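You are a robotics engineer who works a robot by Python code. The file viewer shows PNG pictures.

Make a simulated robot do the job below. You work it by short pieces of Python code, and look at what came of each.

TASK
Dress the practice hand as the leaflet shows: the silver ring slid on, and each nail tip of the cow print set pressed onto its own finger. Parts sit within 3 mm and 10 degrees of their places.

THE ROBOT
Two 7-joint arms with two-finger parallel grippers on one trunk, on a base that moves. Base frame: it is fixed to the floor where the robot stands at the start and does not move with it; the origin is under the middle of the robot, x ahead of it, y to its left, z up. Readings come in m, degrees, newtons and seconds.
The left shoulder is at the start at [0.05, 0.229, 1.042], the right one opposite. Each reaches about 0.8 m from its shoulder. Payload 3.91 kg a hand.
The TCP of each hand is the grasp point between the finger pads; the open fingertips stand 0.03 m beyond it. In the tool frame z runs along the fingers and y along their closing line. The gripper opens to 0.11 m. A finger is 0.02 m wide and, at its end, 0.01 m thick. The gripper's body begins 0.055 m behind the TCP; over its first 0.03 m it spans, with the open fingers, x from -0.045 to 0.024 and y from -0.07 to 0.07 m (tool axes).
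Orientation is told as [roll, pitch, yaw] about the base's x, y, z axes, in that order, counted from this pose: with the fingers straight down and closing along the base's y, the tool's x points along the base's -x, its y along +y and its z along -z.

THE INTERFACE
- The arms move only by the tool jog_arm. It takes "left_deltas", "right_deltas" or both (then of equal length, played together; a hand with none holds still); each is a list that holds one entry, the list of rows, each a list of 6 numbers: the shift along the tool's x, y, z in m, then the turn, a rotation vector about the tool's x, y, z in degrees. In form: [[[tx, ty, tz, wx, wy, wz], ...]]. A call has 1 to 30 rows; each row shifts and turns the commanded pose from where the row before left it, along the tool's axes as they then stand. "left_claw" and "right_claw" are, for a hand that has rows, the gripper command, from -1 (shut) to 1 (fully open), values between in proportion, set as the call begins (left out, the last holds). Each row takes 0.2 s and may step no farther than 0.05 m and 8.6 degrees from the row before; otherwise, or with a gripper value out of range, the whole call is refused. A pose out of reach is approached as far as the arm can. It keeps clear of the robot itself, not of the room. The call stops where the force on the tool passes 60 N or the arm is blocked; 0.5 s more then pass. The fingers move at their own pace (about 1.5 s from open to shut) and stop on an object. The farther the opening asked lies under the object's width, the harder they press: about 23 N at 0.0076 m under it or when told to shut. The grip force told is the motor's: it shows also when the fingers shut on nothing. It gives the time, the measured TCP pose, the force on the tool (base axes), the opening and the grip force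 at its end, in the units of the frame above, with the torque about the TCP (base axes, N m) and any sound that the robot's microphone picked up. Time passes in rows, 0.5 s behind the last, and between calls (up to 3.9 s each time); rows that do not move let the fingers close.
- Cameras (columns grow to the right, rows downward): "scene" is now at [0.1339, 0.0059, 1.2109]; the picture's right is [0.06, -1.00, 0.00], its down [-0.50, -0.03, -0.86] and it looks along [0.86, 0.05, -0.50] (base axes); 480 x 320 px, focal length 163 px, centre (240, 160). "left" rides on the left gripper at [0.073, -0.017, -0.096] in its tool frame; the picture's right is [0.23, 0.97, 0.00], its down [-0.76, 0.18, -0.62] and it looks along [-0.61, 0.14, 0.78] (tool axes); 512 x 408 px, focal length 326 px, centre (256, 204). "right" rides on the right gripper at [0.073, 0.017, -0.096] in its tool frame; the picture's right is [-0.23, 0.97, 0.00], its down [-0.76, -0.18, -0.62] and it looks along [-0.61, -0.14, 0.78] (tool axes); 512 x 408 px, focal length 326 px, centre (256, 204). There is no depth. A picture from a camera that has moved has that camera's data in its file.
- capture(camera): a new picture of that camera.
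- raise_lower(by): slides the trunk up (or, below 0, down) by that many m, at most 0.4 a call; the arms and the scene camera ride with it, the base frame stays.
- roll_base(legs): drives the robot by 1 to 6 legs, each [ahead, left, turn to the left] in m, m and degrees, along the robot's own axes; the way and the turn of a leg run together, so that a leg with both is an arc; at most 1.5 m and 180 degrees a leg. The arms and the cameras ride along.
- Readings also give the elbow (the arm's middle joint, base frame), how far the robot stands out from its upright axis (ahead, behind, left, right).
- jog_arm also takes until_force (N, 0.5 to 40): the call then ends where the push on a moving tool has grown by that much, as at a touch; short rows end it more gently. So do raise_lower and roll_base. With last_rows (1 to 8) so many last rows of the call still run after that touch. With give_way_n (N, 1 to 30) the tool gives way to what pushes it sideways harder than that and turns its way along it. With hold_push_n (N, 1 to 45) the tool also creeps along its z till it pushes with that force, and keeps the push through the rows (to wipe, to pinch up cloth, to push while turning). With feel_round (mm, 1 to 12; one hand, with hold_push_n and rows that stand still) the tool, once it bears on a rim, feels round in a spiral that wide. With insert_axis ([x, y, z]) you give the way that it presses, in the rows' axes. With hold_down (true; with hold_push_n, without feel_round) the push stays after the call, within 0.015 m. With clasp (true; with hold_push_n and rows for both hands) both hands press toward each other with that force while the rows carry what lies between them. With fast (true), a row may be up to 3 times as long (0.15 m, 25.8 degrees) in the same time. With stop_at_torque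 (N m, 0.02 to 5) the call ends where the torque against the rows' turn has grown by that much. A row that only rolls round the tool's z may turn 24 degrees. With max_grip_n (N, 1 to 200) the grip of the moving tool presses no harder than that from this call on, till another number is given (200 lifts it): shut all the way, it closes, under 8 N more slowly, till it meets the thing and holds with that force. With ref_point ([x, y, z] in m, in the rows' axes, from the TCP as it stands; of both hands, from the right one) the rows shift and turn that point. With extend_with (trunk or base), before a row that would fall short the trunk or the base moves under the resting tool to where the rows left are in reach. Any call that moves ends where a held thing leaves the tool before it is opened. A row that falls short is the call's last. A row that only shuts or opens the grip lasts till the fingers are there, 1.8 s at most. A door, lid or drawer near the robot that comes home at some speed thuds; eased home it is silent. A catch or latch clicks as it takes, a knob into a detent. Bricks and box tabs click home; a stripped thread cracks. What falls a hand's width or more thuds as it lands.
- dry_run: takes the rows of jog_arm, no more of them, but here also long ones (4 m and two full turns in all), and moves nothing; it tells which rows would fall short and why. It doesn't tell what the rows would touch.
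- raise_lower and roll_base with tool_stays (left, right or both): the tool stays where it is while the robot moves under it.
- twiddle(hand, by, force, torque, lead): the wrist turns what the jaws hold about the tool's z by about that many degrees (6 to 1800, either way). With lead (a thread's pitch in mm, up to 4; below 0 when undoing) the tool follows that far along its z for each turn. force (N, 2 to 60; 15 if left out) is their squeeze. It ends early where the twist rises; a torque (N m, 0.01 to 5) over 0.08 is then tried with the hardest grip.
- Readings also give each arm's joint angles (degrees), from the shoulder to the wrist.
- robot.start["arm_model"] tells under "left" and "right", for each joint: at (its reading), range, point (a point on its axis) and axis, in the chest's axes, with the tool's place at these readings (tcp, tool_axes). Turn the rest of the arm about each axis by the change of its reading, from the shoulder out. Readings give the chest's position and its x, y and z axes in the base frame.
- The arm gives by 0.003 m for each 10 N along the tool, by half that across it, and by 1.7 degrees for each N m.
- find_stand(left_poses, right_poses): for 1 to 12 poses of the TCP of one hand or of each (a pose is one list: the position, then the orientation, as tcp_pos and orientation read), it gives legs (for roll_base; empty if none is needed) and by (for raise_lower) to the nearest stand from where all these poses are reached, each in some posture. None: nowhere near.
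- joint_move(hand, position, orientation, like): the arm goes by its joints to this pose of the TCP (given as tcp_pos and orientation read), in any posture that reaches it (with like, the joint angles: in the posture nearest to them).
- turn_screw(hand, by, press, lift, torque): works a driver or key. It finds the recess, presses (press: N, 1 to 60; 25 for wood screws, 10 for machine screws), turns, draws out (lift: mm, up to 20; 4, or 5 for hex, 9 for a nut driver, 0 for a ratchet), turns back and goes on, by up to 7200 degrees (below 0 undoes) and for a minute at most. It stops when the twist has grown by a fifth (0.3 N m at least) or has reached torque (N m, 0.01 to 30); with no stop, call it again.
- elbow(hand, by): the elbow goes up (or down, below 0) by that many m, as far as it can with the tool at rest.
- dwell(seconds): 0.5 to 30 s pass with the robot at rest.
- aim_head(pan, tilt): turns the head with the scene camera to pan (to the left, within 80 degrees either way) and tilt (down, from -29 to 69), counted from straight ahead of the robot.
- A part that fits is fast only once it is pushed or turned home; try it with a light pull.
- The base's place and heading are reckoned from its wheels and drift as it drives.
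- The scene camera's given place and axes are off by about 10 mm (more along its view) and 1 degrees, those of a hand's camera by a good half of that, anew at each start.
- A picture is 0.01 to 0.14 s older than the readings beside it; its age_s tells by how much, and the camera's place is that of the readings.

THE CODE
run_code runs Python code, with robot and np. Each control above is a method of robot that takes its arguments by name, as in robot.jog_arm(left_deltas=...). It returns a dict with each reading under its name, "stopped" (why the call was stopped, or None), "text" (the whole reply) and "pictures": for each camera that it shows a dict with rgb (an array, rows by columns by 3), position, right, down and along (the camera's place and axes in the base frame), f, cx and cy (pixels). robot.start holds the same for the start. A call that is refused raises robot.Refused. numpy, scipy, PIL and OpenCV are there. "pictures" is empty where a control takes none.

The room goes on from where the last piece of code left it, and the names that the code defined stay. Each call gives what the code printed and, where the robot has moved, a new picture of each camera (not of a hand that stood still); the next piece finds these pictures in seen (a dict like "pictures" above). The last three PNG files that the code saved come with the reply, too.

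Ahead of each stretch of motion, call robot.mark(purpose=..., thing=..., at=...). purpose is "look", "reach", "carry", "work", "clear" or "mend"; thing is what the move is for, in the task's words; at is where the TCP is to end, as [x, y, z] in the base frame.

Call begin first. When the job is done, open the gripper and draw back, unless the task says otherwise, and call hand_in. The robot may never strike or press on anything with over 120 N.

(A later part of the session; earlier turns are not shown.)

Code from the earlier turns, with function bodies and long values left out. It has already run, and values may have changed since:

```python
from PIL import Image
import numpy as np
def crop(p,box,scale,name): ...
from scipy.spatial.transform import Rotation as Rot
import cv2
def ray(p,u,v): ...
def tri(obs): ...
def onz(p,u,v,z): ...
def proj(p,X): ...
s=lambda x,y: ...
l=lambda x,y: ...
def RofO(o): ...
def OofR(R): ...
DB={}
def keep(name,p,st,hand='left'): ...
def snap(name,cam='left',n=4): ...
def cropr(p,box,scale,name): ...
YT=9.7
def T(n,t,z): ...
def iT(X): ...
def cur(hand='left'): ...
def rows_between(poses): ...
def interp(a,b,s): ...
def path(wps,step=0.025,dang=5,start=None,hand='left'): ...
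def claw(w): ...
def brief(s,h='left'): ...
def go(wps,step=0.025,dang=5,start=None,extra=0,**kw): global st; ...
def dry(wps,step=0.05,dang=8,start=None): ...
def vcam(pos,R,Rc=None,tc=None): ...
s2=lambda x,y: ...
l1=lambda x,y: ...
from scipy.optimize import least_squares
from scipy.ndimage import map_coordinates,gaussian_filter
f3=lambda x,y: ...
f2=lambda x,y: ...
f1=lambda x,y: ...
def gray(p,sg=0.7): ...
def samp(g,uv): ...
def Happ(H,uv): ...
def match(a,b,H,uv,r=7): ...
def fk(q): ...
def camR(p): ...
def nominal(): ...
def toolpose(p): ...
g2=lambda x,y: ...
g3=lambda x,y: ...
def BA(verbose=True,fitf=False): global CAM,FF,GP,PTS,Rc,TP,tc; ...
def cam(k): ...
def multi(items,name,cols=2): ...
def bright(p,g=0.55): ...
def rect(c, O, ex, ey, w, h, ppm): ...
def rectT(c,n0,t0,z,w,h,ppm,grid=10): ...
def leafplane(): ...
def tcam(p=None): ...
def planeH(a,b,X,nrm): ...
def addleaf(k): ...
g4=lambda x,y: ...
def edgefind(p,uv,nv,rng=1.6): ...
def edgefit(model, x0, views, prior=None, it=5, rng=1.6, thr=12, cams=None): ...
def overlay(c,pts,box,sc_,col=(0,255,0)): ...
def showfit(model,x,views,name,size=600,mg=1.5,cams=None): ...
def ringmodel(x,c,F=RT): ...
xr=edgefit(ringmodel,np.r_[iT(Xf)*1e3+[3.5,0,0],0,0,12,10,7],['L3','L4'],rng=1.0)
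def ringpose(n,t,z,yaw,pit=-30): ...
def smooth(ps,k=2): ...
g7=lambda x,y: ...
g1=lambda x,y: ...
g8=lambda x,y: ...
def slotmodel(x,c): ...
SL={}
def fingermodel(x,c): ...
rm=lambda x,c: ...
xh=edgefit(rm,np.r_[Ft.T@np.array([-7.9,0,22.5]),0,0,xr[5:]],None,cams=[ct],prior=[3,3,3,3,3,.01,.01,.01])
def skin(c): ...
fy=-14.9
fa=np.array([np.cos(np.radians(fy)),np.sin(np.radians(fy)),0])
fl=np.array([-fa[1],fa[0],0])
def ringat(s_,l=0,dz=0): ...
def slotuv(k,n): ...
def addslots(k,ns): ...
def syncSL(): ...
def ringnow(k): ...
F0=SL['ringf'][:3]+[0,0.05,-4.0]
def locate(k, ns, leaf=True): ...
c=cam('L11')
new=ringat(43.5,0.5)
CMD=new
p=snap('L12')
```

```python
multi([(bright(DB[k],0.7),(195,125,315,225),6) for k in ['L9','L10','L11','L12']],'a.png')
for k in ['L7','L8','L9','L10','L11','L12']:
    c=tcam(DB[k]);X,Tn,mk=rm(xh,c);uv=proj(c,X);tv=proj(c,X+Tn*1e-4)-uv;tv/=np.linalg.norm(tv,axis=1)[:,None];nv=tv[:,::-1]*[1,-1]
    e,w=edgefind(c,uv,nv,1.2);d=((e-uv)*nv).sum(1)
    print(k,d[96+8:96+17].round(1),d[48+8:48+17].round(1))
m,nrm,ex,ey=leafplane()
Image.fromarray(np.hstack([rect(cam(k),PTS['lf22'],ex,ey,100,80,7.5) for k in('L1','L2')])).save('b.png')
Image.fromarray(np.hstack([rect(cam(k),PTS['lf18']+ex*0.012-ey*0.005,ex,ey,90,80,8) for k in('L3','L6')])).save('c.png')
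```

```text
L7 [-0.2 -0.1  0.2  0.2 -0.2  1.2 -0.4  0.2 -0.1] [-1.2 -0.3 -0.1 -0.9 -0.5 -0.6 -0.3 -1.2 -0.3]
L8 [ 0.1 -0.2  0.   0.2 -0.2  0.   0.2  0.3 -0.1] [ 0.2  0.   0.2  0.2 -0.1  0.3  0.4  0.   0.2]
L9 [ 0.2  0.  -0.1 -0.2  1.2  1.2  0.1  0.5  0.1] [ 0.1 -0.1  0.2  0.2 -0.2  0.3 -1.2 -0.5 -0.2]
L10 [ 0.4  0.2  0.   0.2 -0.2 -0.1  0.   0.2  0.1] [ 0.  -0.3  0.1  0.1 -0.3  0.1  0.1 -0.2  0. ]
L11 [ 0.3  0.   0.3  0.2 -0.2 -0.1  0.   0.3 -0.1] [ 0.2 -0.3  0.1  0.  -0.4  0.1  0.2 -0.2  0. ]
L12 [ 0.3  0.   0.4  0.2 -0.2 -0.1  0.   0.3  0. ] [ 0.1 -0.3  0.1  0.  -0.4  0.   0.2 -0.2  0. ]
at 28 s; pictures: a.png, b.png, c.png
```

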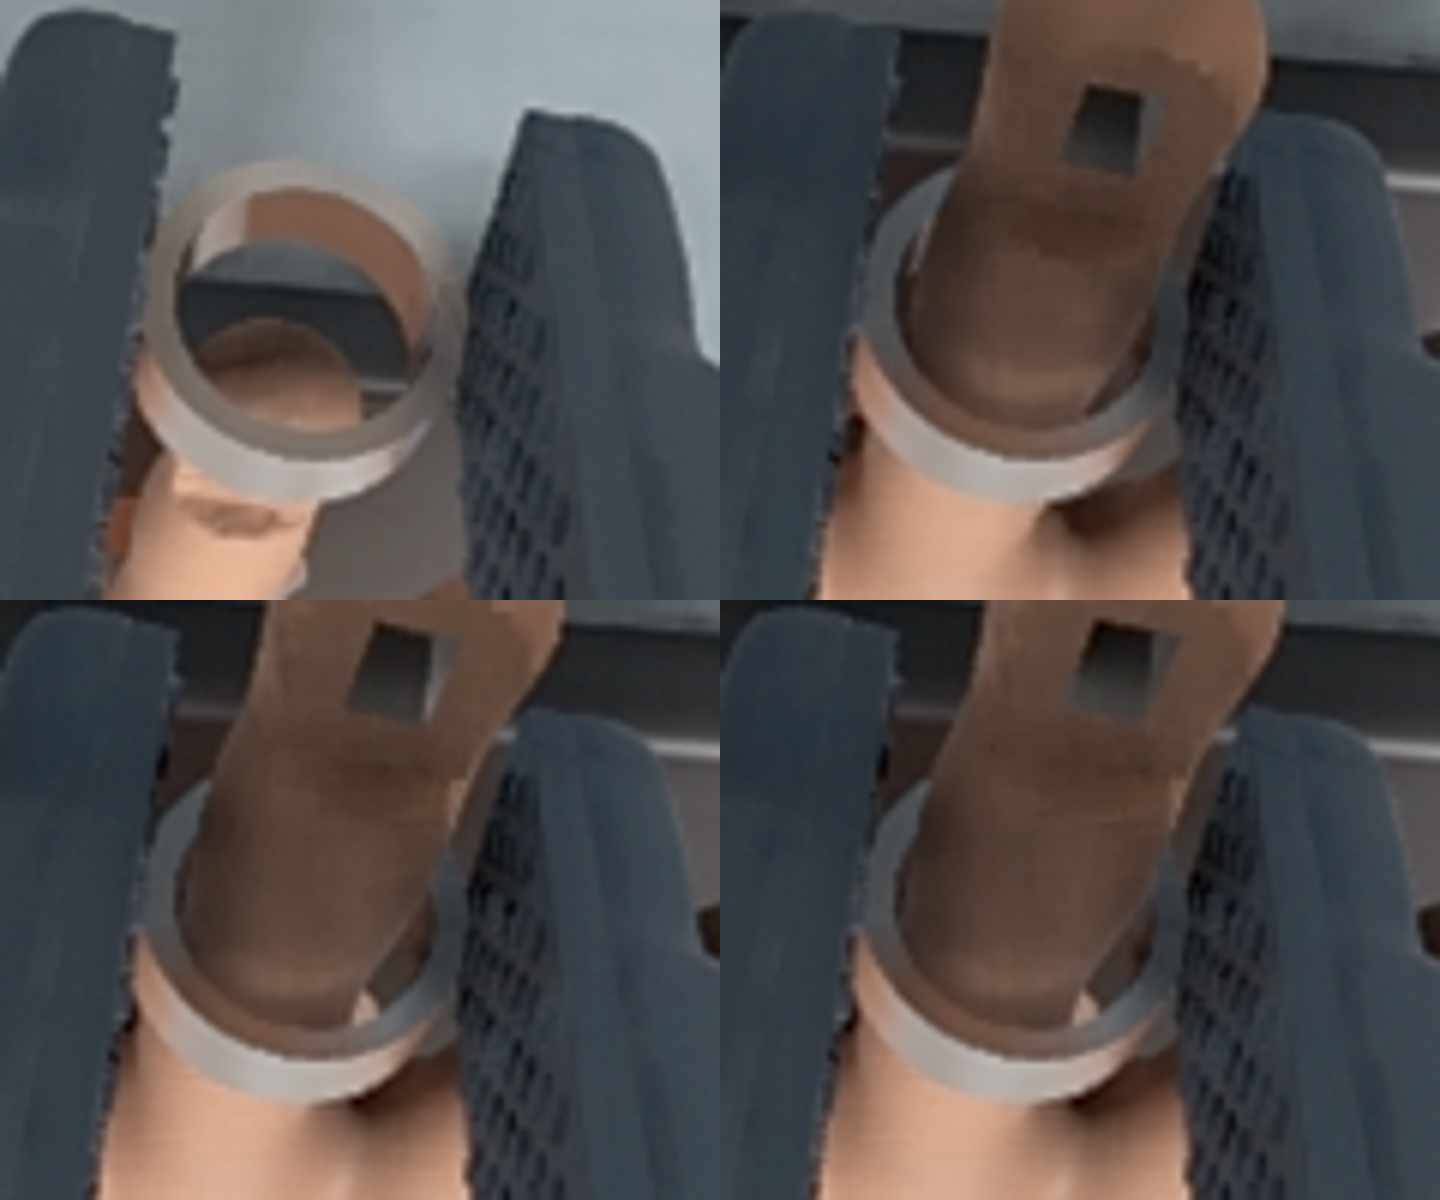

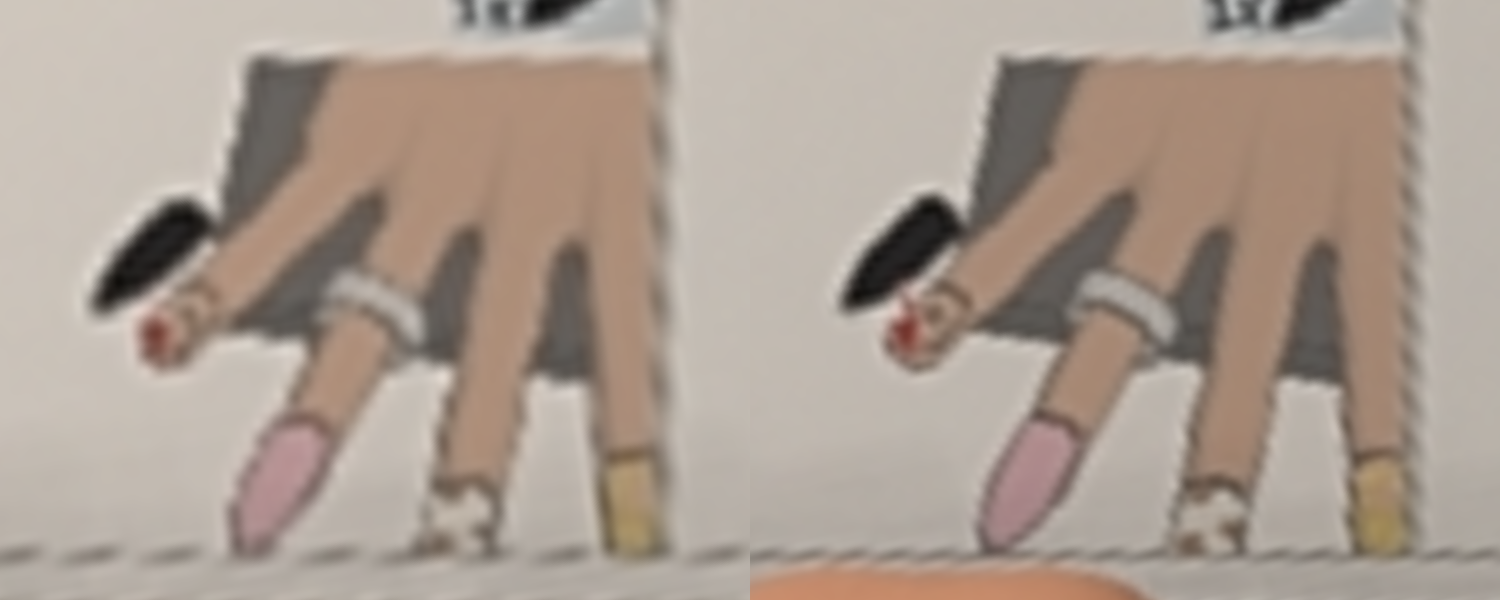

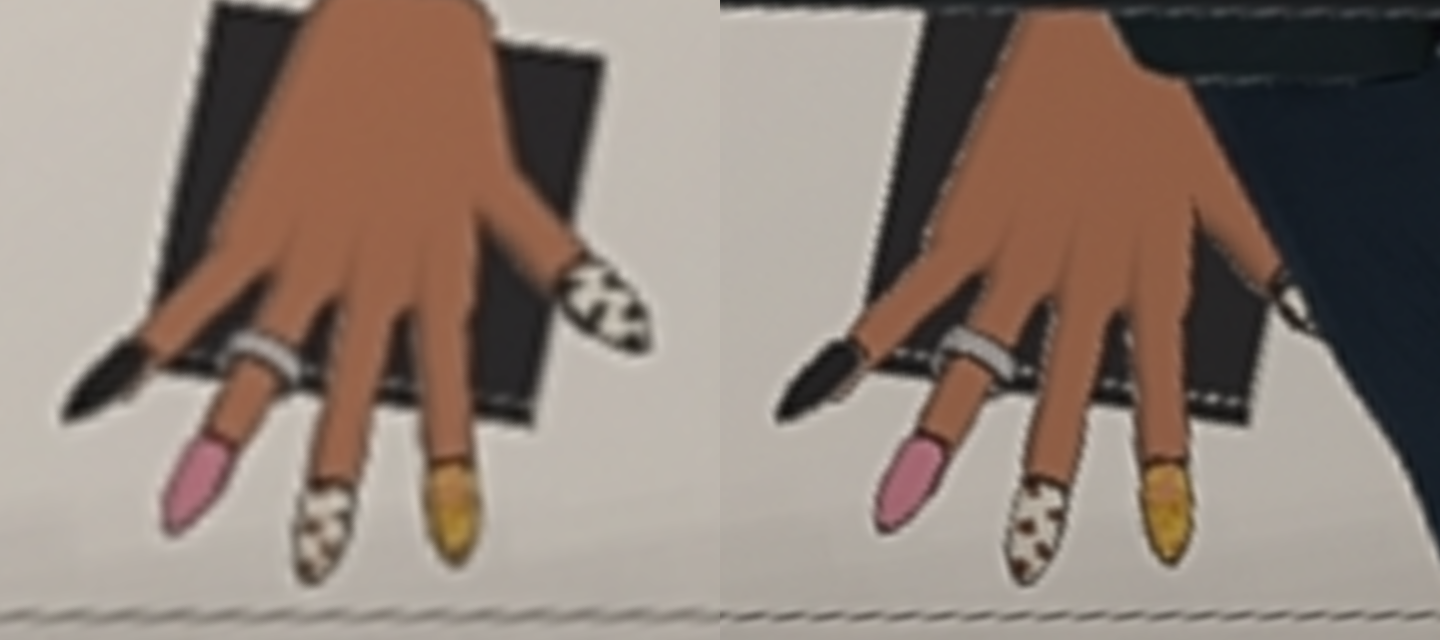

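```python
new=ringat(41.0,0.7)
robot.mark(purpose="clear",thing="silver ring",at=list(ringat(40.5,0.7,16)[0]))
go([new],start=CMD,step=0.003,extra=4,left_claw=claw(0.0262));CMD=new
p=snap('L13');p['cmd']=CMD
locate('L13',['ringf','mid','idx','pinky'])
print(ringnow('L13'))
xh2=edgefit(rm,xh,None,cams=[tcam(p)],prior=[3,3,3,3,3,.01,.01,.01],rng=2.5)
showfit(rm,xh2,None,'a.png',cams=[tcam(bright(p,.7))],size=900,mg=2.4)
```

```text
t 28.6 stopped None pos [0.6887, 0.161, 0.8684] ori [0.1, -29.9, -5.2] F [-0.8, 0.4, -0.6] M [0.0, 0.07, -0.01] open 0.0233 gf 0.1 q [110.6, 66.9, -115.9, 115.7, -104.5, 56.0, -140.6] chest [0.2473, -0.1963, 1.0422]
   left_mean force : [-0.4, -0.47, -0.38]
   right_mean force : [-0.39, 0.07, 0.02]
   left joints allow a turn about the tool's z of : [30.0, -310.0]
   err mm [ 0.0737 -0.2074 -0.4635] deg [ 0.0952  0.0919 -0.1501]
locate L13 [-0.55  0.09  0.27] [-0.01  0.   -0.02] [-0.1  0.1  0.1 -0.  -0.1  0.   0.  -0. ] vs fk [ 0.75  0.54 -1.14]
(array([40.79,  0.87, -0.54]), array([  0.0524, -29.8609,  -5.2479]))
fit [ 17.71  -0.05 -15.52  -0.34  -1.    11.57   9.33   8.08] sd [0.54 0.08 0.23 0.74 0.63 0.01 0.01 0.01] medpx 0.14 [85]
at 29 s; pictures: scene, a.png
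```

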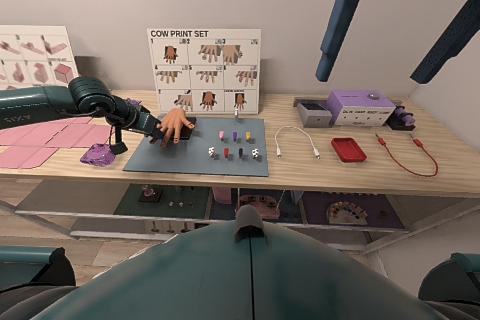

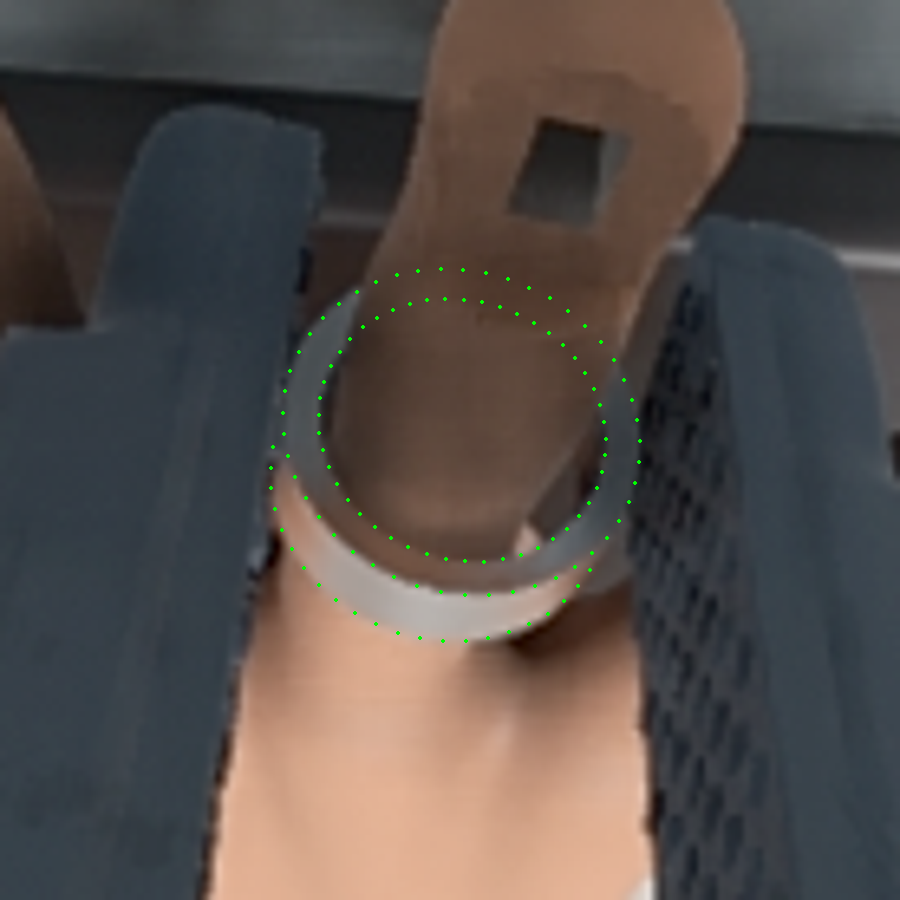

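```python
new=ringat(34.5,0.8,6)
robot.mark(purpose="clear",thing="silver ring",at=list(new[0]))
go([new],start=CMD,step=0.0012,until_force=12);CMD=new
p=snap('L14');p['cmd']=CMD
locate('L14',['ringf','mid','idx','pinky'])
print(ringnow('L14'))
def ringfit(ks,s0,dz=-1.2,rng=2.5,name='a.png'):
    x=edgefit(ringmodel,np.r_[F0+fa*s0+[0,0,dz],fy,0,xr[5:]],ks,prior=[3,3,3,4,4,.01,.01,.01],rng=rng)
    d=x[:3]-F0;print('ring s,l,dz',np.array([d@fa,d@fl,d[2]]).round(2))
    cs=[cam(k) for k in ks]
    for c in cs:c['rgb']=bright(c,.7)['rgb']
    showfit(ringmodel,x,None,name,cams=cs,size=800,mg=2.4);return x
x14=ringfit(['L14'],39.5)
```

```text
t 30.6 stopped None pos [0.6829, 0.1624, 0.872] ori [-0.1, -29.4, -5.2] F [2.5, -0.9, -7.5] M [-0.15, 0.2, -0.01] open 0.0233 gf 0.1 q [111.1, 68.0, -115.7, 116.7, -103.9, 57.0, -141.0] chest [0.2479, -0.1969, 1.0416]
   left joints allow a turn about the tool's z of : [30.0, -310.0]
   err mm [ 0.7379  0.5039 -2.8635] deg [-0.0332  0.6053 -0.2495]
locate L14 [ 4.89 -2.07 -3.01] [ 0.09 -0.04 -0.04] [ 0.1  0.  -0.  -1.3  0.1  0.1 -0.3  0.2] vs fk [ 6.52 -1.63 -3.47]
(array([40.2 ,  0.93, -0.67]), array([ -0.0421, -29.4408,  -5.268 ]))
fit [722.17  38.8  852.74 -15.31  -0.36  11.57   9.33   8.08] sd [0.53 0.11 0.23 0.74 0.63 0.01 0.01 0.01] medpx 0.11 [86]
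ring s,l,dz [39.87  0.87 -0.69]
at 31 s; pictures: scene, left, a.png
```

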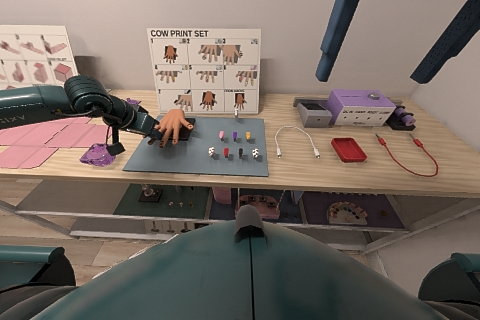

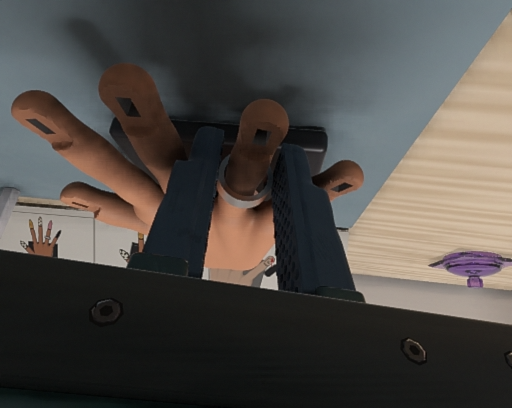

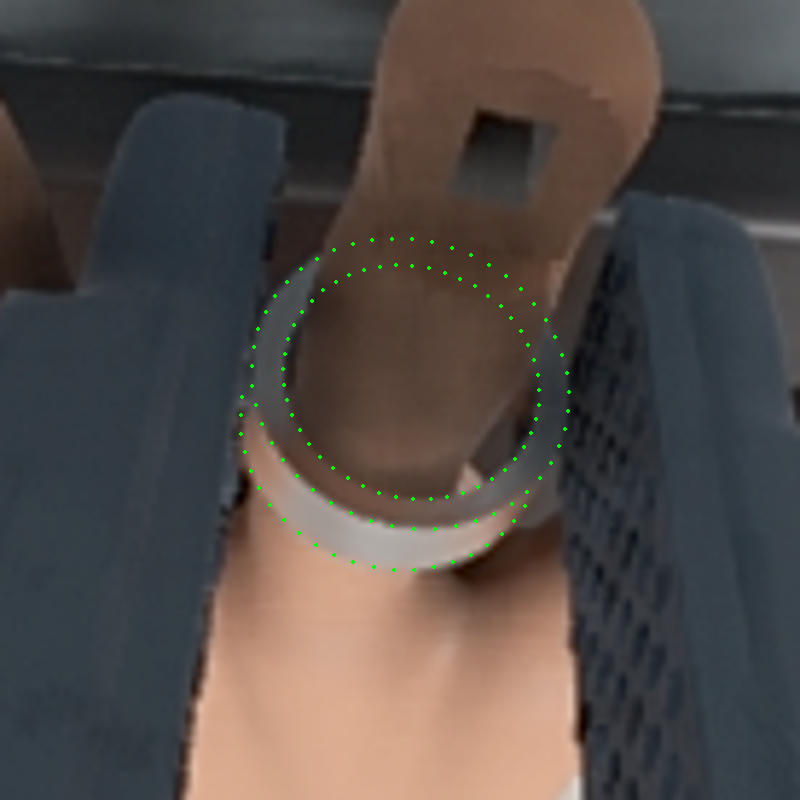

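```python
new=ringat(40.6,0.8,-0.2)
robot.mark(purpose="mend",thing="practice hand",at=list(new[0]))
go([new],start=CMD,step=0.0012,extra=2);CMD=new
st=robot.jog_arm(left_deltas=[[[0]*6]*3],left_claw=-1,max_grip_n=23);brief(st)
p=snap('L15');p['cmd']=CMD
locate('L15',['ringf','mid','idx','pinky'])
print(ringnow('L15'))
x15=ringfit(['L15'],40)
```

```text
t 32.6 stopped None pos [0.686, 0.1622, 0.8688] ori [-0.1, -29.7, -5.1] F [-9.3, -0.6, -1.5] M [-0.05, 0.16, -0.12] open 0.0234 gf 0.1 q [110.4, 67.3, -115.6, 115.9, -104.2, 56.4, -140.9] chest [0.2471, -0.1964, 1.0406]
   left_mean force : [-9.99, 0.86, -1.41]
   right_mean force : [-0.25, -0.29, -0.67]
   left joints allow a turn about the tool's z of : [30.0, -310.0]
   err mm [-2.237   0.8567  0.1365] deg [-0.06    0.3065 -0.1498]
t 33.6 stopped None pos [0.6866, 0.1633, 0.8688] ori [0.1, -29.9, -5.2] F [-6.7, 0.7, -0.3] M [-0.03, 0.17, 0.03] open 0.0224 gf 21.7 q [110.4, 67.3, -115.6, 115.9, -104.5, 56.3, -140.8] chest [0.2472, -0.1964, 1.0405]
   left_mean force : [-8.99, 0.58, 0.1]
   right_mean force : [-0.19, 0.1, 0.39]
   left joints allow a turn about the tool's z of : [30.0, -310.0]
locate L15 [ 1.47 -1.35 -0.08] [-0.1   0.01  0.11] [-0.1  0.1  0.  -0.   0.   0.1  0.1 -0.2] vs fk [ 2.46 -1.02 -0.81]
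(array([41.04,  0.94, -0.39]), array([  0.0342, -29.8142,  -5.0315]))
fit [723.77  38.51 852.71 -14.62  -0.93  11.56   9.33   8.08] sd [0.65 0.11 0.26 0.72 0.65 0.01 0.01 0.01] medpx 0.185 [84]
ring s,l,dz [41.49  1.   -0.71]
at 34 s; pictures: scene, left, a.png
```

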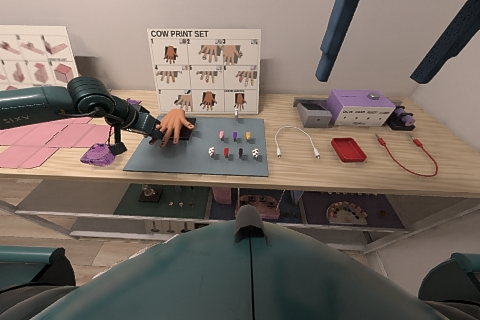

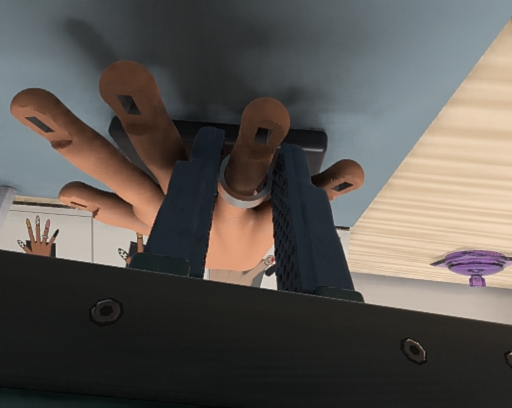

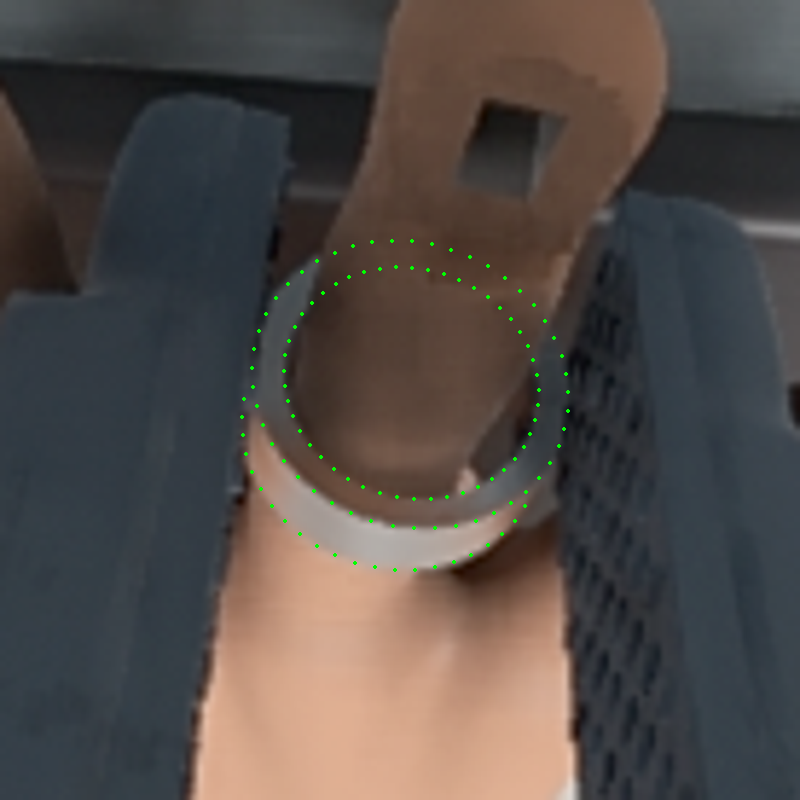

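```python
new=ringat(32.0,1.6,-0.3)
robot.mark(purpose="mend",thing="silver ring",at=list(new[0]))
go([new],start=CMD,step=0.0015,extra=3);CMD=new
p=snap('L16');p['cmd']=CMD
def slotuv(k,n,R=5):
    c=cam(k);X,Tn,_=slotmodel(SL[n],c);uv=proj(c,X);tv=proj(c,X+Tn*1e-4)-uv;tv/=np.linalg.norm(tv,axis=1)[:,None];nv=tv[:,::-1]*[1,-1]
    u0=proj(c,T(*SL[n][:3])/1e3);nv*=np.sign(((uv-u0)*nv).sum(1))[:,None]
    g=gaussian_filter(c['rgb'][...,0].astype(float),0.6)
    sc_=lambda d:(samp(g,uv+d+nv*.7)-samp(g,uv+d-nv*.7)).mean()
    d=np.array(max(((i,j) for i in np.arange(-R,R+.1,.5) for j in np.arange(-R,R+.1,.5)),key=lambda d:sc_(np.array(d))))
    cr={'rgb':np.repeat(c['rgb'][...,:1],3,2)}
    for _ in range(3):
        e,w=edgefind(cr,uv+d,nv,1.0);ok=w>5
        if ok.sum()<10:return u0,d,0
        d=d+np.linalg.lstsq(nv[ok],((e-uv-d)*nv).sum(1)[ok],rcond=None)[0]
    return u0+d,d,sc_(d)
HOFF=np.zeros(3)
def locate(k,ns,sp=2.0):
    # tool pose in the hand's first frame; HOFF = how far the hand has shifted since
    p=DB[k];P,R=toolpose(p);P=P-HOFF;TP[k]=(P,R);ob=[]
    for n in ns:
        uv,d,q=slotuv(k,n,8)
        if q>8:ob.append((T(*SL[n][:3])/1e3,uv))
    def res(x):
        c=vcam(P+x[:3]/1e3,Rot.from_rotvec(x[3:],degrees=True).as_matrix()@R,Rc,tc)
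        return np.r_[np.concatenate([(proj(c,X)-uv)/0.2 for X,uv in ob]),x[:3]/sp,x[3:]/[.1,.1,.5]]
    o=least_squares(res,np.zeros(6),loss='soft_l1');x=o.x
    TP[k]=(P+x[:3]/1e3,Rot.from_rotvec(x[3:],degrees=True).as_matrix()@R);print('locate',k,iT(x[:3]).round(2),x[3:].round(2),(o.fun[:-6]*.2).round(1),'vs fk',(iT(TP[k][0]-fk(p['q'])[0])*1e3).round(2))
HOFF=T(-0.002,0.0013,0)
locate('L16',['ringf','mid','idx','pinky'])
print(ringnow('L16'))
x16=ringfit(['L16'],34.5,dz=-0.5)
```

```text
t 35.5 stopped None pos [0.6805, 0.1645, 0.8685] ori [0.2, -30.1, -5.3] F [0.7, -0.4, 0.6] M [-0.03, -0.03, 0.03] open 0.0223 gf 22.4 q [110.5, 68.7, -115.5, 117.4, -105.3, 56.4, -140.6] chest [0.2488, -0.196, 1.0417]
   left_mean force : [-0.5, -0.17, 0.51]
   right_mean force : [0.16, -0.22, -0.02]
   left joints allow a turn about the tool's z of : [30.0, -310.0]
   err mm [ 0.7551  1.5806 -0.0635] deg [ 0.1634 -0.1151 -0.1998]
locate L16 [ 0.1  -1.03 -0.14] [-0.08 -0.02  0.19] [ 0.2 -0.  -0.1 -0.1  0.   0.1 -0.1 -0. ] vs fk [ 2.6  -0.87 -1.34]
(array([35.08,  1.23, -0.22]), array([  0.0847, -30.2055,  -5.0791]))
fit [717.65  40.36 853.02 -14.73  -1.07  11.57   9.33   8.08] sd [0.55 0.1  0.23 0.74 0.66 0.01 0.01 0.01] medpx 0.17 [86]
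ring s,l,dz [35.09  1.22 -0.4 ]
at 36 s; pictures: scene, left, a.png
```

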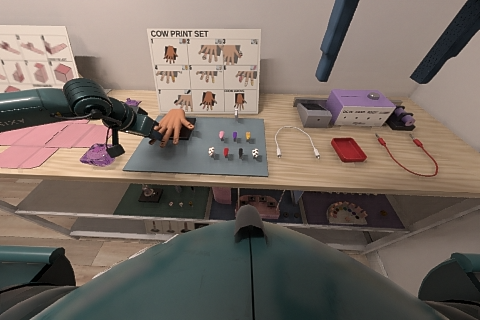

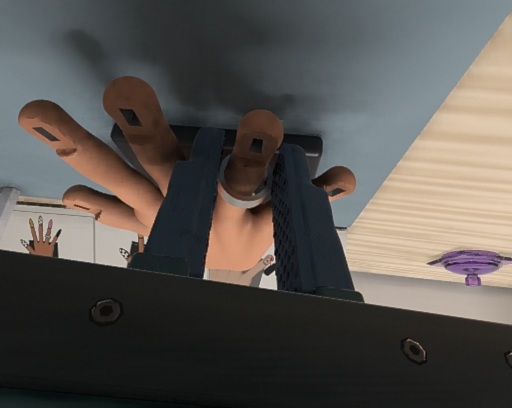

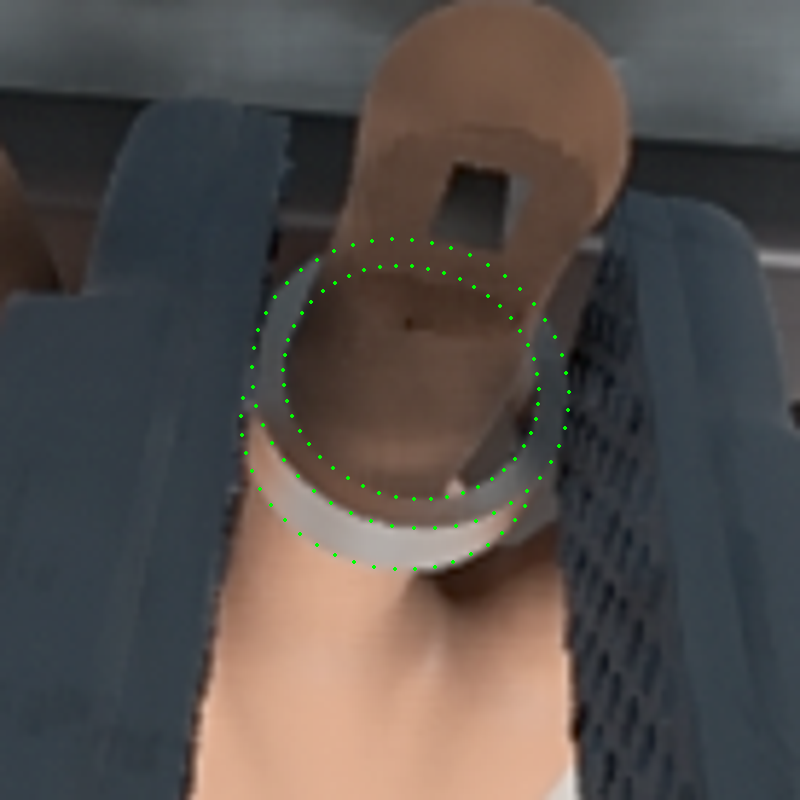

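```python
HOFF=T(-0.002,0.0018,0)
CMD=(TP['L16'][0],CMD[1])   # from here in the practice hand's first frame
new=ringat(24,0.0,5.5)
robot.mark(purpose="mend",thing="silver ring",at=list(new[0]+HOFF))
st=robot.jog_arm(left_deltas=[[[0]*6]],left_claw=claw(0.0255));brief(st)
p=snap('L17');locate('L17',['ringf','mid','idx','pinky']);print(ringnow('L17'))
x17=ringfit(['L17'],35,dz=-1.2,name='b.png')
if st['left_opening']>0.0248:
    go([ringat(31,0.5,1.0),new],start=CMD,step=0.0025,until_force=4);CMD=new
    p=snap('L18');p['cmd']=CMD
    locate('L18',['ringf','mid','idx']);print(ringnow('L18'))
    x18=ringfit(['L18'],35)
```

```text
t 36.3 stopped None pos [0.6804, 0.1645, 0.8684] ori [0.2, -30.1, -5.2] F [0.1, -0.8, 0.5] M [0.02, 0.01, -0.01] open 0.0258 gf 0.0 q [110.5, 68.7, -115.5, 117.4, -105.3, 56.4, -140.5] chest [0.2488, -0.1959, 1.0416]
   left_mean force : [0.26, -0.23, 0.33]
   right_mean force : [-0.26, -0.34, 0.2]
   left joints allow a turn about the tool's z of : [30.0, -310.0]
locate L17 [-0.03 -0.52 -0.06] [-0.08  0.01  0.22] [-0.1  0.1  0.2 -0.  -0.1  0.   0.1 -0.1] vs fk [ 2.42 -0.8  -1.36]
(array([34.88,  1.28, -0.26]), array([  0.0759, -30.1706,  -4.9824]))
fit [716.83  39.46 852.64 -14.68  -0.59  11.57   9.33   8.08] sd [0.45 0.09 0.2  0.74 0.64 0.01 0.01 0.01] medpx 0.185 [86]
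ring s,l,dz [34.54  0.14 -0.79]
t 37.9 stopped None pos [0.6688, 0.1625, 0.8734] ori [0.2, -30.1, -5.3] F [-0.5, -0.6, 0.0] M [-0.03, -0.02, 0.04] open 0.0258 gf 0.1 q [111.3, 70.9, -115.1, 120.0, -105.4, 57.9, -140.4] chest [0.2487, -0.1959, 1.0417]
   left joints allow a turn about the tool's z of : [30.0, -310.0]
   err mm [-2.8328  0.449  -0.9635] deg [ 0.1634 -0.1151 -0.1998]
locate L18 [-0.23  0.89  0.03] [-0.03 -0.02  0.24] [-0.   0.   0.1 -0.1 -0.   0.1] vs fk [ 2.76 -1.45 -0.79]
(array([22.96, -0.4 ,  4.83]), array([  0.1141, -30.1911,  -5.0715]))
fit [716.68  39.05 852.66 -14.76  -0.57  11.57   9.33   8.08] sd [0.54 0.11 0.24 0.83 0.65 0.01 0.01 0.01] medpx 0.19 [96]
ring s,l,dz [34.5  -0.3  -0.77]
at 38 s; pictures: scene, left, b.png, a.png
```

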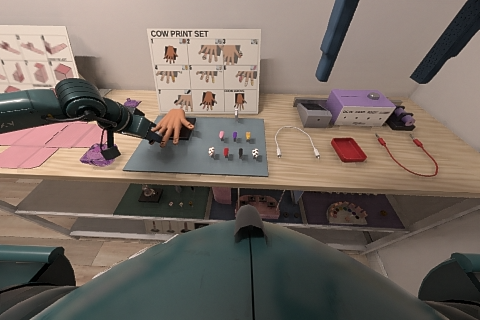

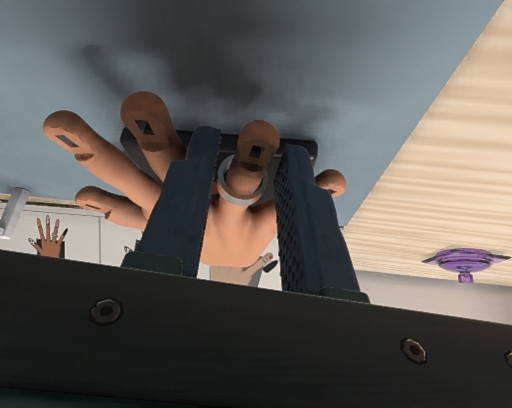

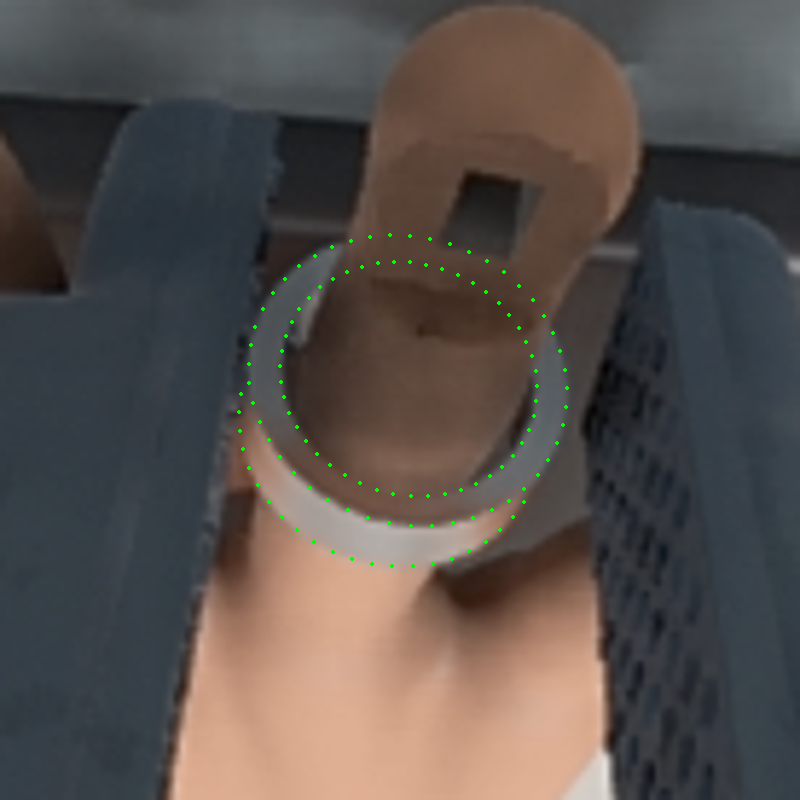

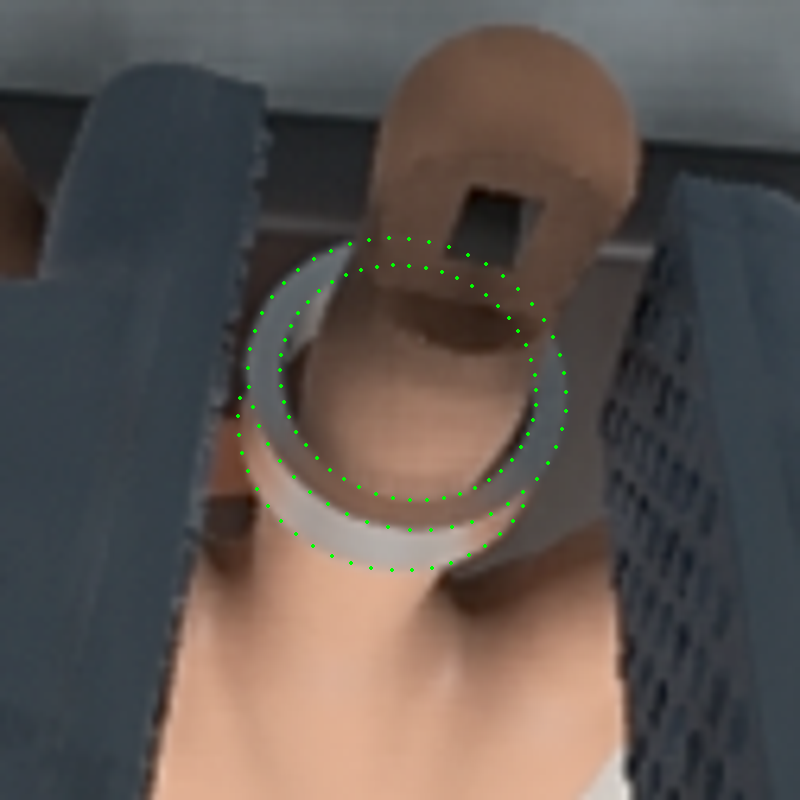

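```python
CMD=(TP['L18'][0],CMD[1])
new=ringat(33.0,-0.2,5.5)
robot.mark(purpose="work",thing="silver ring",at=list(new[0]+HOFF))
st=robot.jog_arm(left_deltas=[[[0]*6]],left_claw=claw(0.0185));brief(st)
go([new],start=CMD,step=0.0012,until_force=3,extra=2);CMD=new
p=snap('L19');p['cmd']=CMD
locate('L19',['ringf','mid','idx','pinky']);print(ringnow('L19'))
x19=ringfit(['L19'],41,dz=-0.8)
```

```text
t 38.5 stopped None pos [0.6688, 0.1625, 0.8735] ori [0.2, -30.1, -5.3] F [1.2, 0.4, 0.4] M [0.03, 0.02, 0.01] open 0.0186 gf 0.0 q [111.3, 70.9, -115.1, 120.0, -105.4, 57.9, -140.4] chest [0.2488, -0.1959, 1.0416]
   left_mean force : [0.17, -0.09, 0.02]
   right_mean force : [0.17, 0.07, -0.22]
   left joints allow a turn about the tool's z of : [30.0, -310.0]
t 40.9 stopped None pos [0.6782, 0.1626, 0.8752] ori [0.2, -30.1, -5.3] F [1.0, 0.0, 0.0] M [-0.02, 0.01, -0.01] open 0.0186 gf 0.0 q [112.2, 68.8, -116.4, 117.9, -104.5, 56.9, -140.5] chest [0.2488, -0.1959, 1.0415]
   left_mean force : [-0.11, 0.25, 0.45]
   right_mean force : [0.3, -0.16, -0.08]
   left joints allow a turn about the tool's z of : [30.0, -310.0]
   err mm [-2.3777  1.5638  0.8365] deg [ 0.1634 -0.1151 -0.1998]
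locate L19 [ 0.2  -0.44 -0.32] [-0.06 -0.    0.23] [-0.1  0.   0.1 -0.  -0.1  0.1  0.  -0.1] vs fk [ 2.97 -1.33 -0.59]
(array([33.42, -0.1 ,  5.61]), array([  0.1044, -30.1674,  -5.0898]))
fit [738.67  35.16 847.43 -12.41 -13.28  11.56   9.33   8.08] sd [1.36 0.24 0.55 1.05 1.   0.01 0.01 0.01] medpx 0.205 [62]
ring s,l,dz [56.75  1.59 -5.99]
at 41 s; pictures: scene, left, a.png
```

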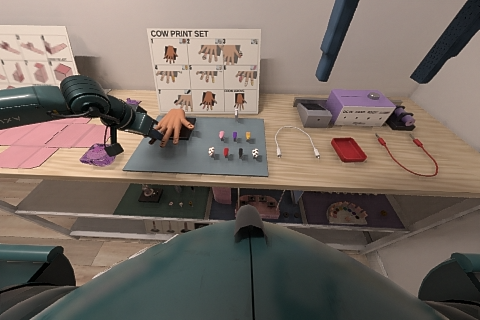

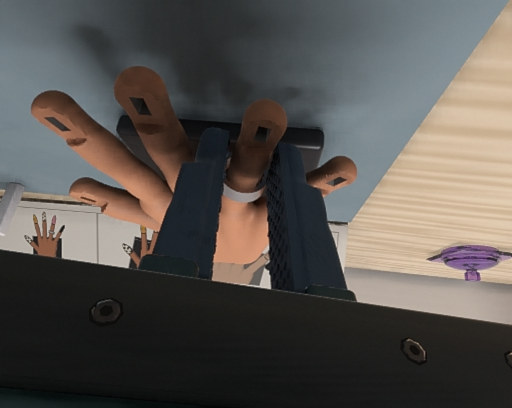

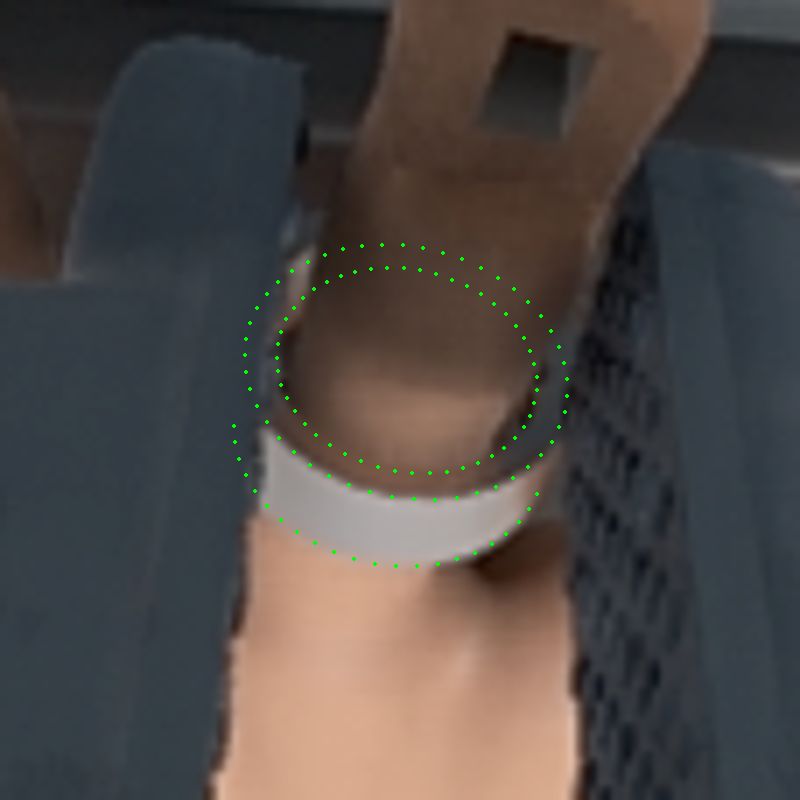

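```python
def ringtop(x,c):
    X,Tn,mk=ringmodel(x,c);th=np.tile(np.linspace(0,360,48,endpoint=False),3)
    return X,Tn,mk&(th>20)&(th<130)
def ringfit2(ks,s0,tilt,dz=-0.3,model=ringtop,sz=0.15,name='a.png'):
    x=edgefit(model,np.r_[F0+fa*s0+[0,0,dz],fy,tilt,xr[5:]],ks,prior=[3,1,sz,4,10,.01,.01,.01],rng=2)
    d=x[:3]-F0;print('ring s,l,dz',np.array([d@fa,d@fl,d[2]]).round(2),'top s',round(d@fa+9.3*np.sin(np.radians(x[4])),2))
    cs=[cam(k) for k in ks]
    for c in cs:c['rgb']=bright(c,.7)['rgb']
    showfit(model,x,None,name,cams=cs,size=700,mg=2.0);return x
x19=ringfit2(['L19'],41.5,-14)
```

```text
fit [724.13  37.07 853.13 -14.27 -10.06  11.56   9.33   8.08] sd [0.48 0.18 0.15 1.21 0.96 0.01 0.01 0.01] medpx 0.105 [33]
ring s,l,dz [42.21 -0.3  -0.3 ] top s 40.58
at 41 s; pictures: a.png
```

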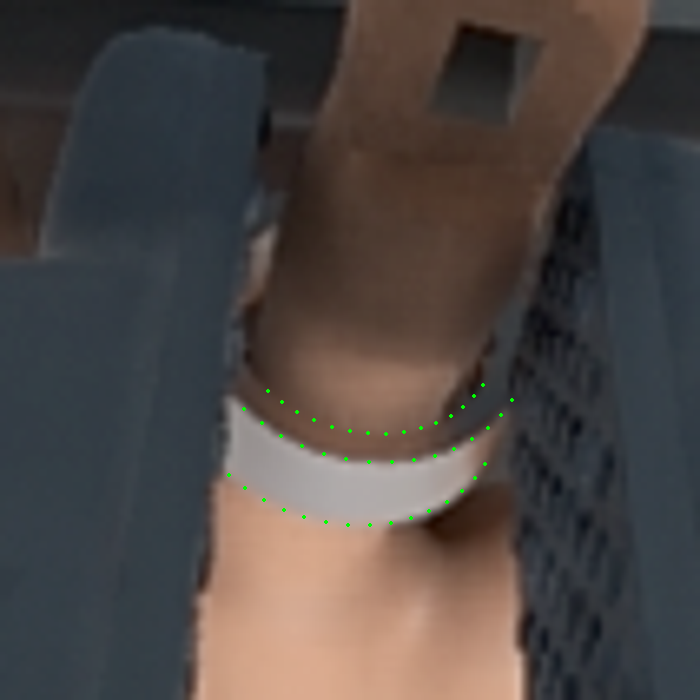

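```python
m,nrm,ex,ey=leafplane();O=PTS['lf9']+ex*0.008-ey*0.012
LF=np.mean([rect(cam(k),O,ex,ey,66,80,11).astype(float) for k in('L3','L2')],0).astype(np.uint8)
src=np.array([(157,573),(250,673),(374,705),(490,662),(572,408)],float)
dst=[]
for n in ['pinky','ringf','mid','idx','thumb']:
    a=np.radians(SL[n][3]);q=SL[n][:2]+9.0*np.array([np.cos(a),np.sin(a)]);dst.append([(10-q[1]+90)*6,(745-q[0]+90)*6])
M,_=cv2.estimateAffinePartial2D(src,np.array(dst),method=cv2.LMEDS);print((src@M[:,:2].T+M[:,2]-dst)/6)
W=cv2.warpAffine(LF,M,(1080,1080),flags=cv2.INTER_CUBIC)
real=np.array(rectT(cam('L1'),0.745,0.01,0.8545,180,180,6,0)).astype(float)
mk=((real[...,0]-real[...,2])>18).astype(np.uint8);cn,_=cv2.findContours(mk,cv2.RETR_LIST,cv2.CHAIN_APPROX_NONE);cv2.drawContours(W,cn,-1,(0,255,0),1)
for s_ in (37.3,45.3):
    pp=[F0+fa*s_+fl*l_ for l_ in(-15,15)];pp=[(int((10-q[1]+90)*6),int((745-q[0]+90)*6)) for q in pp];cv2.line(W,pp[0],pp[1],(0,0,255),1)
Image.fromarray(W).save('a.png')
W0=cv2.warpAffine(LF,M,(1080,1080),flags=cv2.INTER_CUBIC).astype(float)
ss=np.arange(2,52,1.0)
pr=[np.mean([[samp(W0[...,ch],np.array([[(10-q[1]+90)*6,(745-q[0]+90)*6]]))[0] for ch in (0,2)] for q in [F0+fa*s_+fl*l_ for l_ in(-3,-1.5,0,1.5,3)]],0) for s_ in ss]
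print([(int(a),int(b[0]),int(b[1])) for a,b in zip(ss,pr)])
```

```text
[[ 0.2426 -0.3801]
 [-0.2351  0.1804]
 [ 0.1877 -0.182 ]
 [ 0.2136  0.5851]
 [-0.4088 -0.2034]]
[(2, 149, 110), (3, 144, 105), (4, 132, 94), (5, 115, 78), (6, 97, 60), (7, 83, 46), (8, 79, 40), (9, 85, 43), (10, 96, 52), (11, 109, 62), (12, 119, 69), (13, 124, 72), (14, 126, 72), (15, 127, 71), (16, 126, 69), (17, 126, 68), (18, 125, 67), (19, 126, 66), (20, 126, 67), (21, 126, 67), (22, 126, 67), (23, 127, 67), (24, 127, 67), (25, 127, 67), (26, 127, 67), (27, 127, 67), (28, 127, 67), (29, 127, 68), (30, 126, 69), (31, 125, 71), (32, 123, 71), (33, 119, 70), (34, 112, 68), (35, 104, 65), (36, 99, 65), (37, 101, 73), (38, 112, 87), (39, 127, 106), (40, 142, 123), (41, 149, 131), (42, 146, 128), (43, 134, 114), (44, 119, 95), (45, 106, 78), (46, 100, 67), (47, 101, 64), (48, 109, 66), (49, 117, 69), (50, 123, 71), (51, 126, 71)]
at 41 s; pictures: a.png
```

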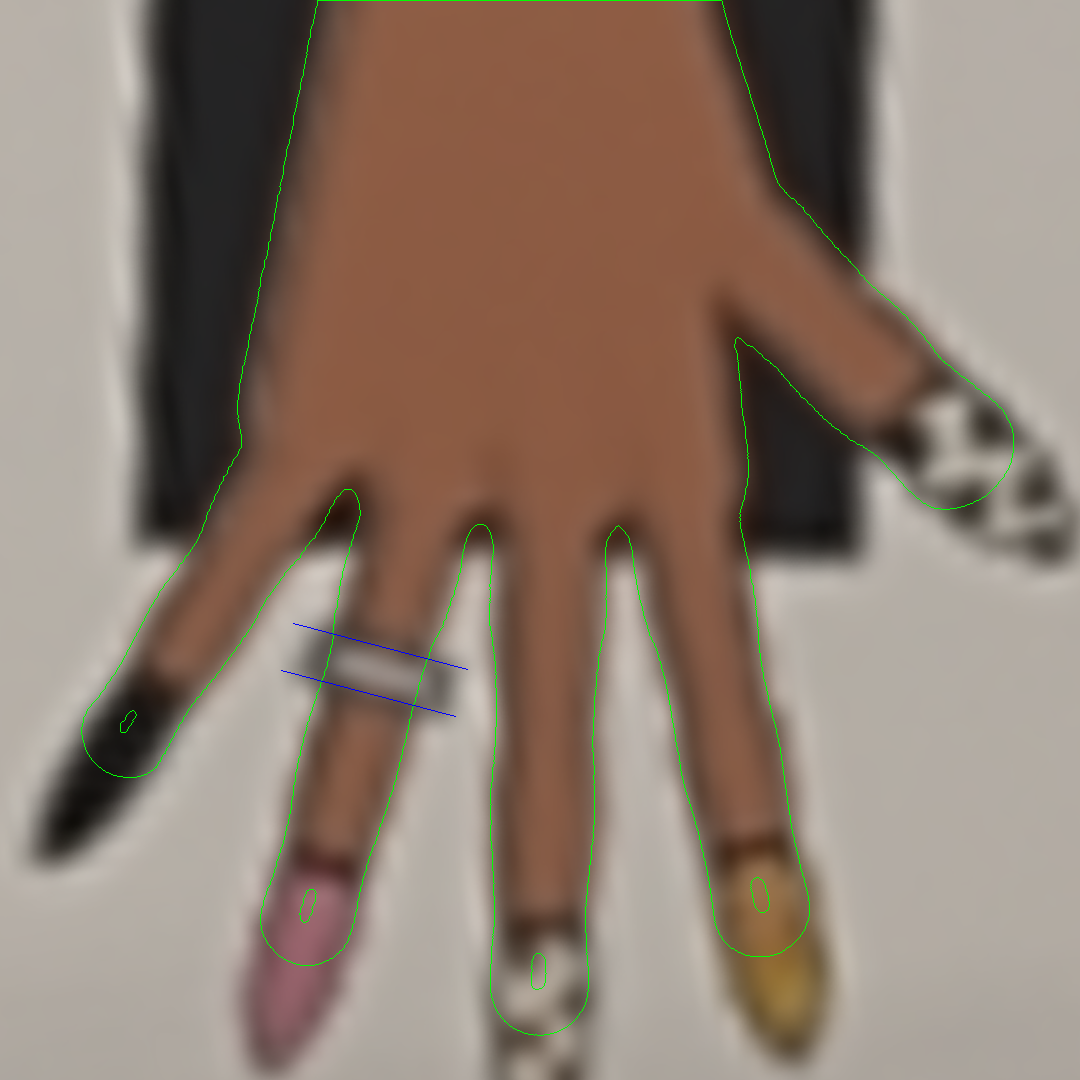

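```python
up=(T(0.70,0.03,0.935),RofO([0,-8,YT-8]))
robot.mark(purpose="work",thing="silver ring",at=list(ringat(33.7,-0.2,5.5)[0]+HOFF))
new=ringat(33.7,-0.2,5.5);go([new],start=CMD,step=0.0004);CMD=new
robot.mark(purpose="clear",thing="silver ring",at=list(up[0]+HOFF))
go([ringat(31,-0.2,5.5)+(0.001,),ringat(28,-0.2,12)+(0.004,),ringat(25,-0.2,30)+(0.009,),up+(0.012,)],start=CMD,dang=4)
p=snap('L20');CMD=(up[0]+HOFF,up[1]);p['cmd']=CMD
locate('L20',['ringf','mid','idx','pinky'])
def ringvis(x,c):
    X,Tn,mk=ringmodel(x,c);th=np.tile(np.linspace(0,360,48,endpoint=False),3)
    return X,Tn,mk&((th>340)|(th<200))
x20=ringfit2(['L20'],41.3,0,dz=-0.8,model=ringvis)
crop(DB['L7'],(0,0,180,150),7,'b.png')
```

```text
t 42.0 stopped None pos [0.6779, 0.1623, 0.8763] ori [0.2, -30.1, -5.3] F [0.5, -0.8, -0.1] M [0.02, 0.01, -0.01] open 0.0186 gf 0.1 q [112.1, 68.6, -116.3, 117.8, -104.5, 56.9, -140.4] chest [0.2488, -0.1959, 1.0415]
   left joints allow a turn about the tool's z of : [30.0, -310.0]
   err mm [-3.3748  1.3273  1.9365] deg [ 0.1634 -0.1151 -0.1998]
t 45.3 stopped None pos [0.683, 0.1475, 0.9343] ori [0.2, -8.0, 1.8] F [0.9, -0.3, 0.4] M [0.02, -0.03, 0.0] open 0.0186 gf 0.1 q [118.3, 53.5, -112.6, 101.2, -78.8, 81.4, -142.9] chest [0.2489, -0.196, 1.0422]
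   left joints allow a turn about the tool's z of : [30.0, -320.0]
   err mm [-1.9377 -0.0137 -0.7   ] deg [0.198  0.006  0.1278]
locate L20 [0.08 0.31 0.09] [ 0.03 -0.01  0.28] [ 0.  -0.1 -0.1 -0.   0.1 -0.   0.   0.1] vs fk [ 3.1  -1.09 -0.22]
fit [723.96  36.93 852.65 -15.04  -0.7   11.57   9.33   8.08] sd [0.23 0.11 0.16 0.81 1.08 0.01 0.01 0.01] medpx 0.11 [66]
ring s,l,dz [42.08 -0.48 -0.77] top s 41.96
at 45 s; pictures: scene, left, a.png, b.png
```

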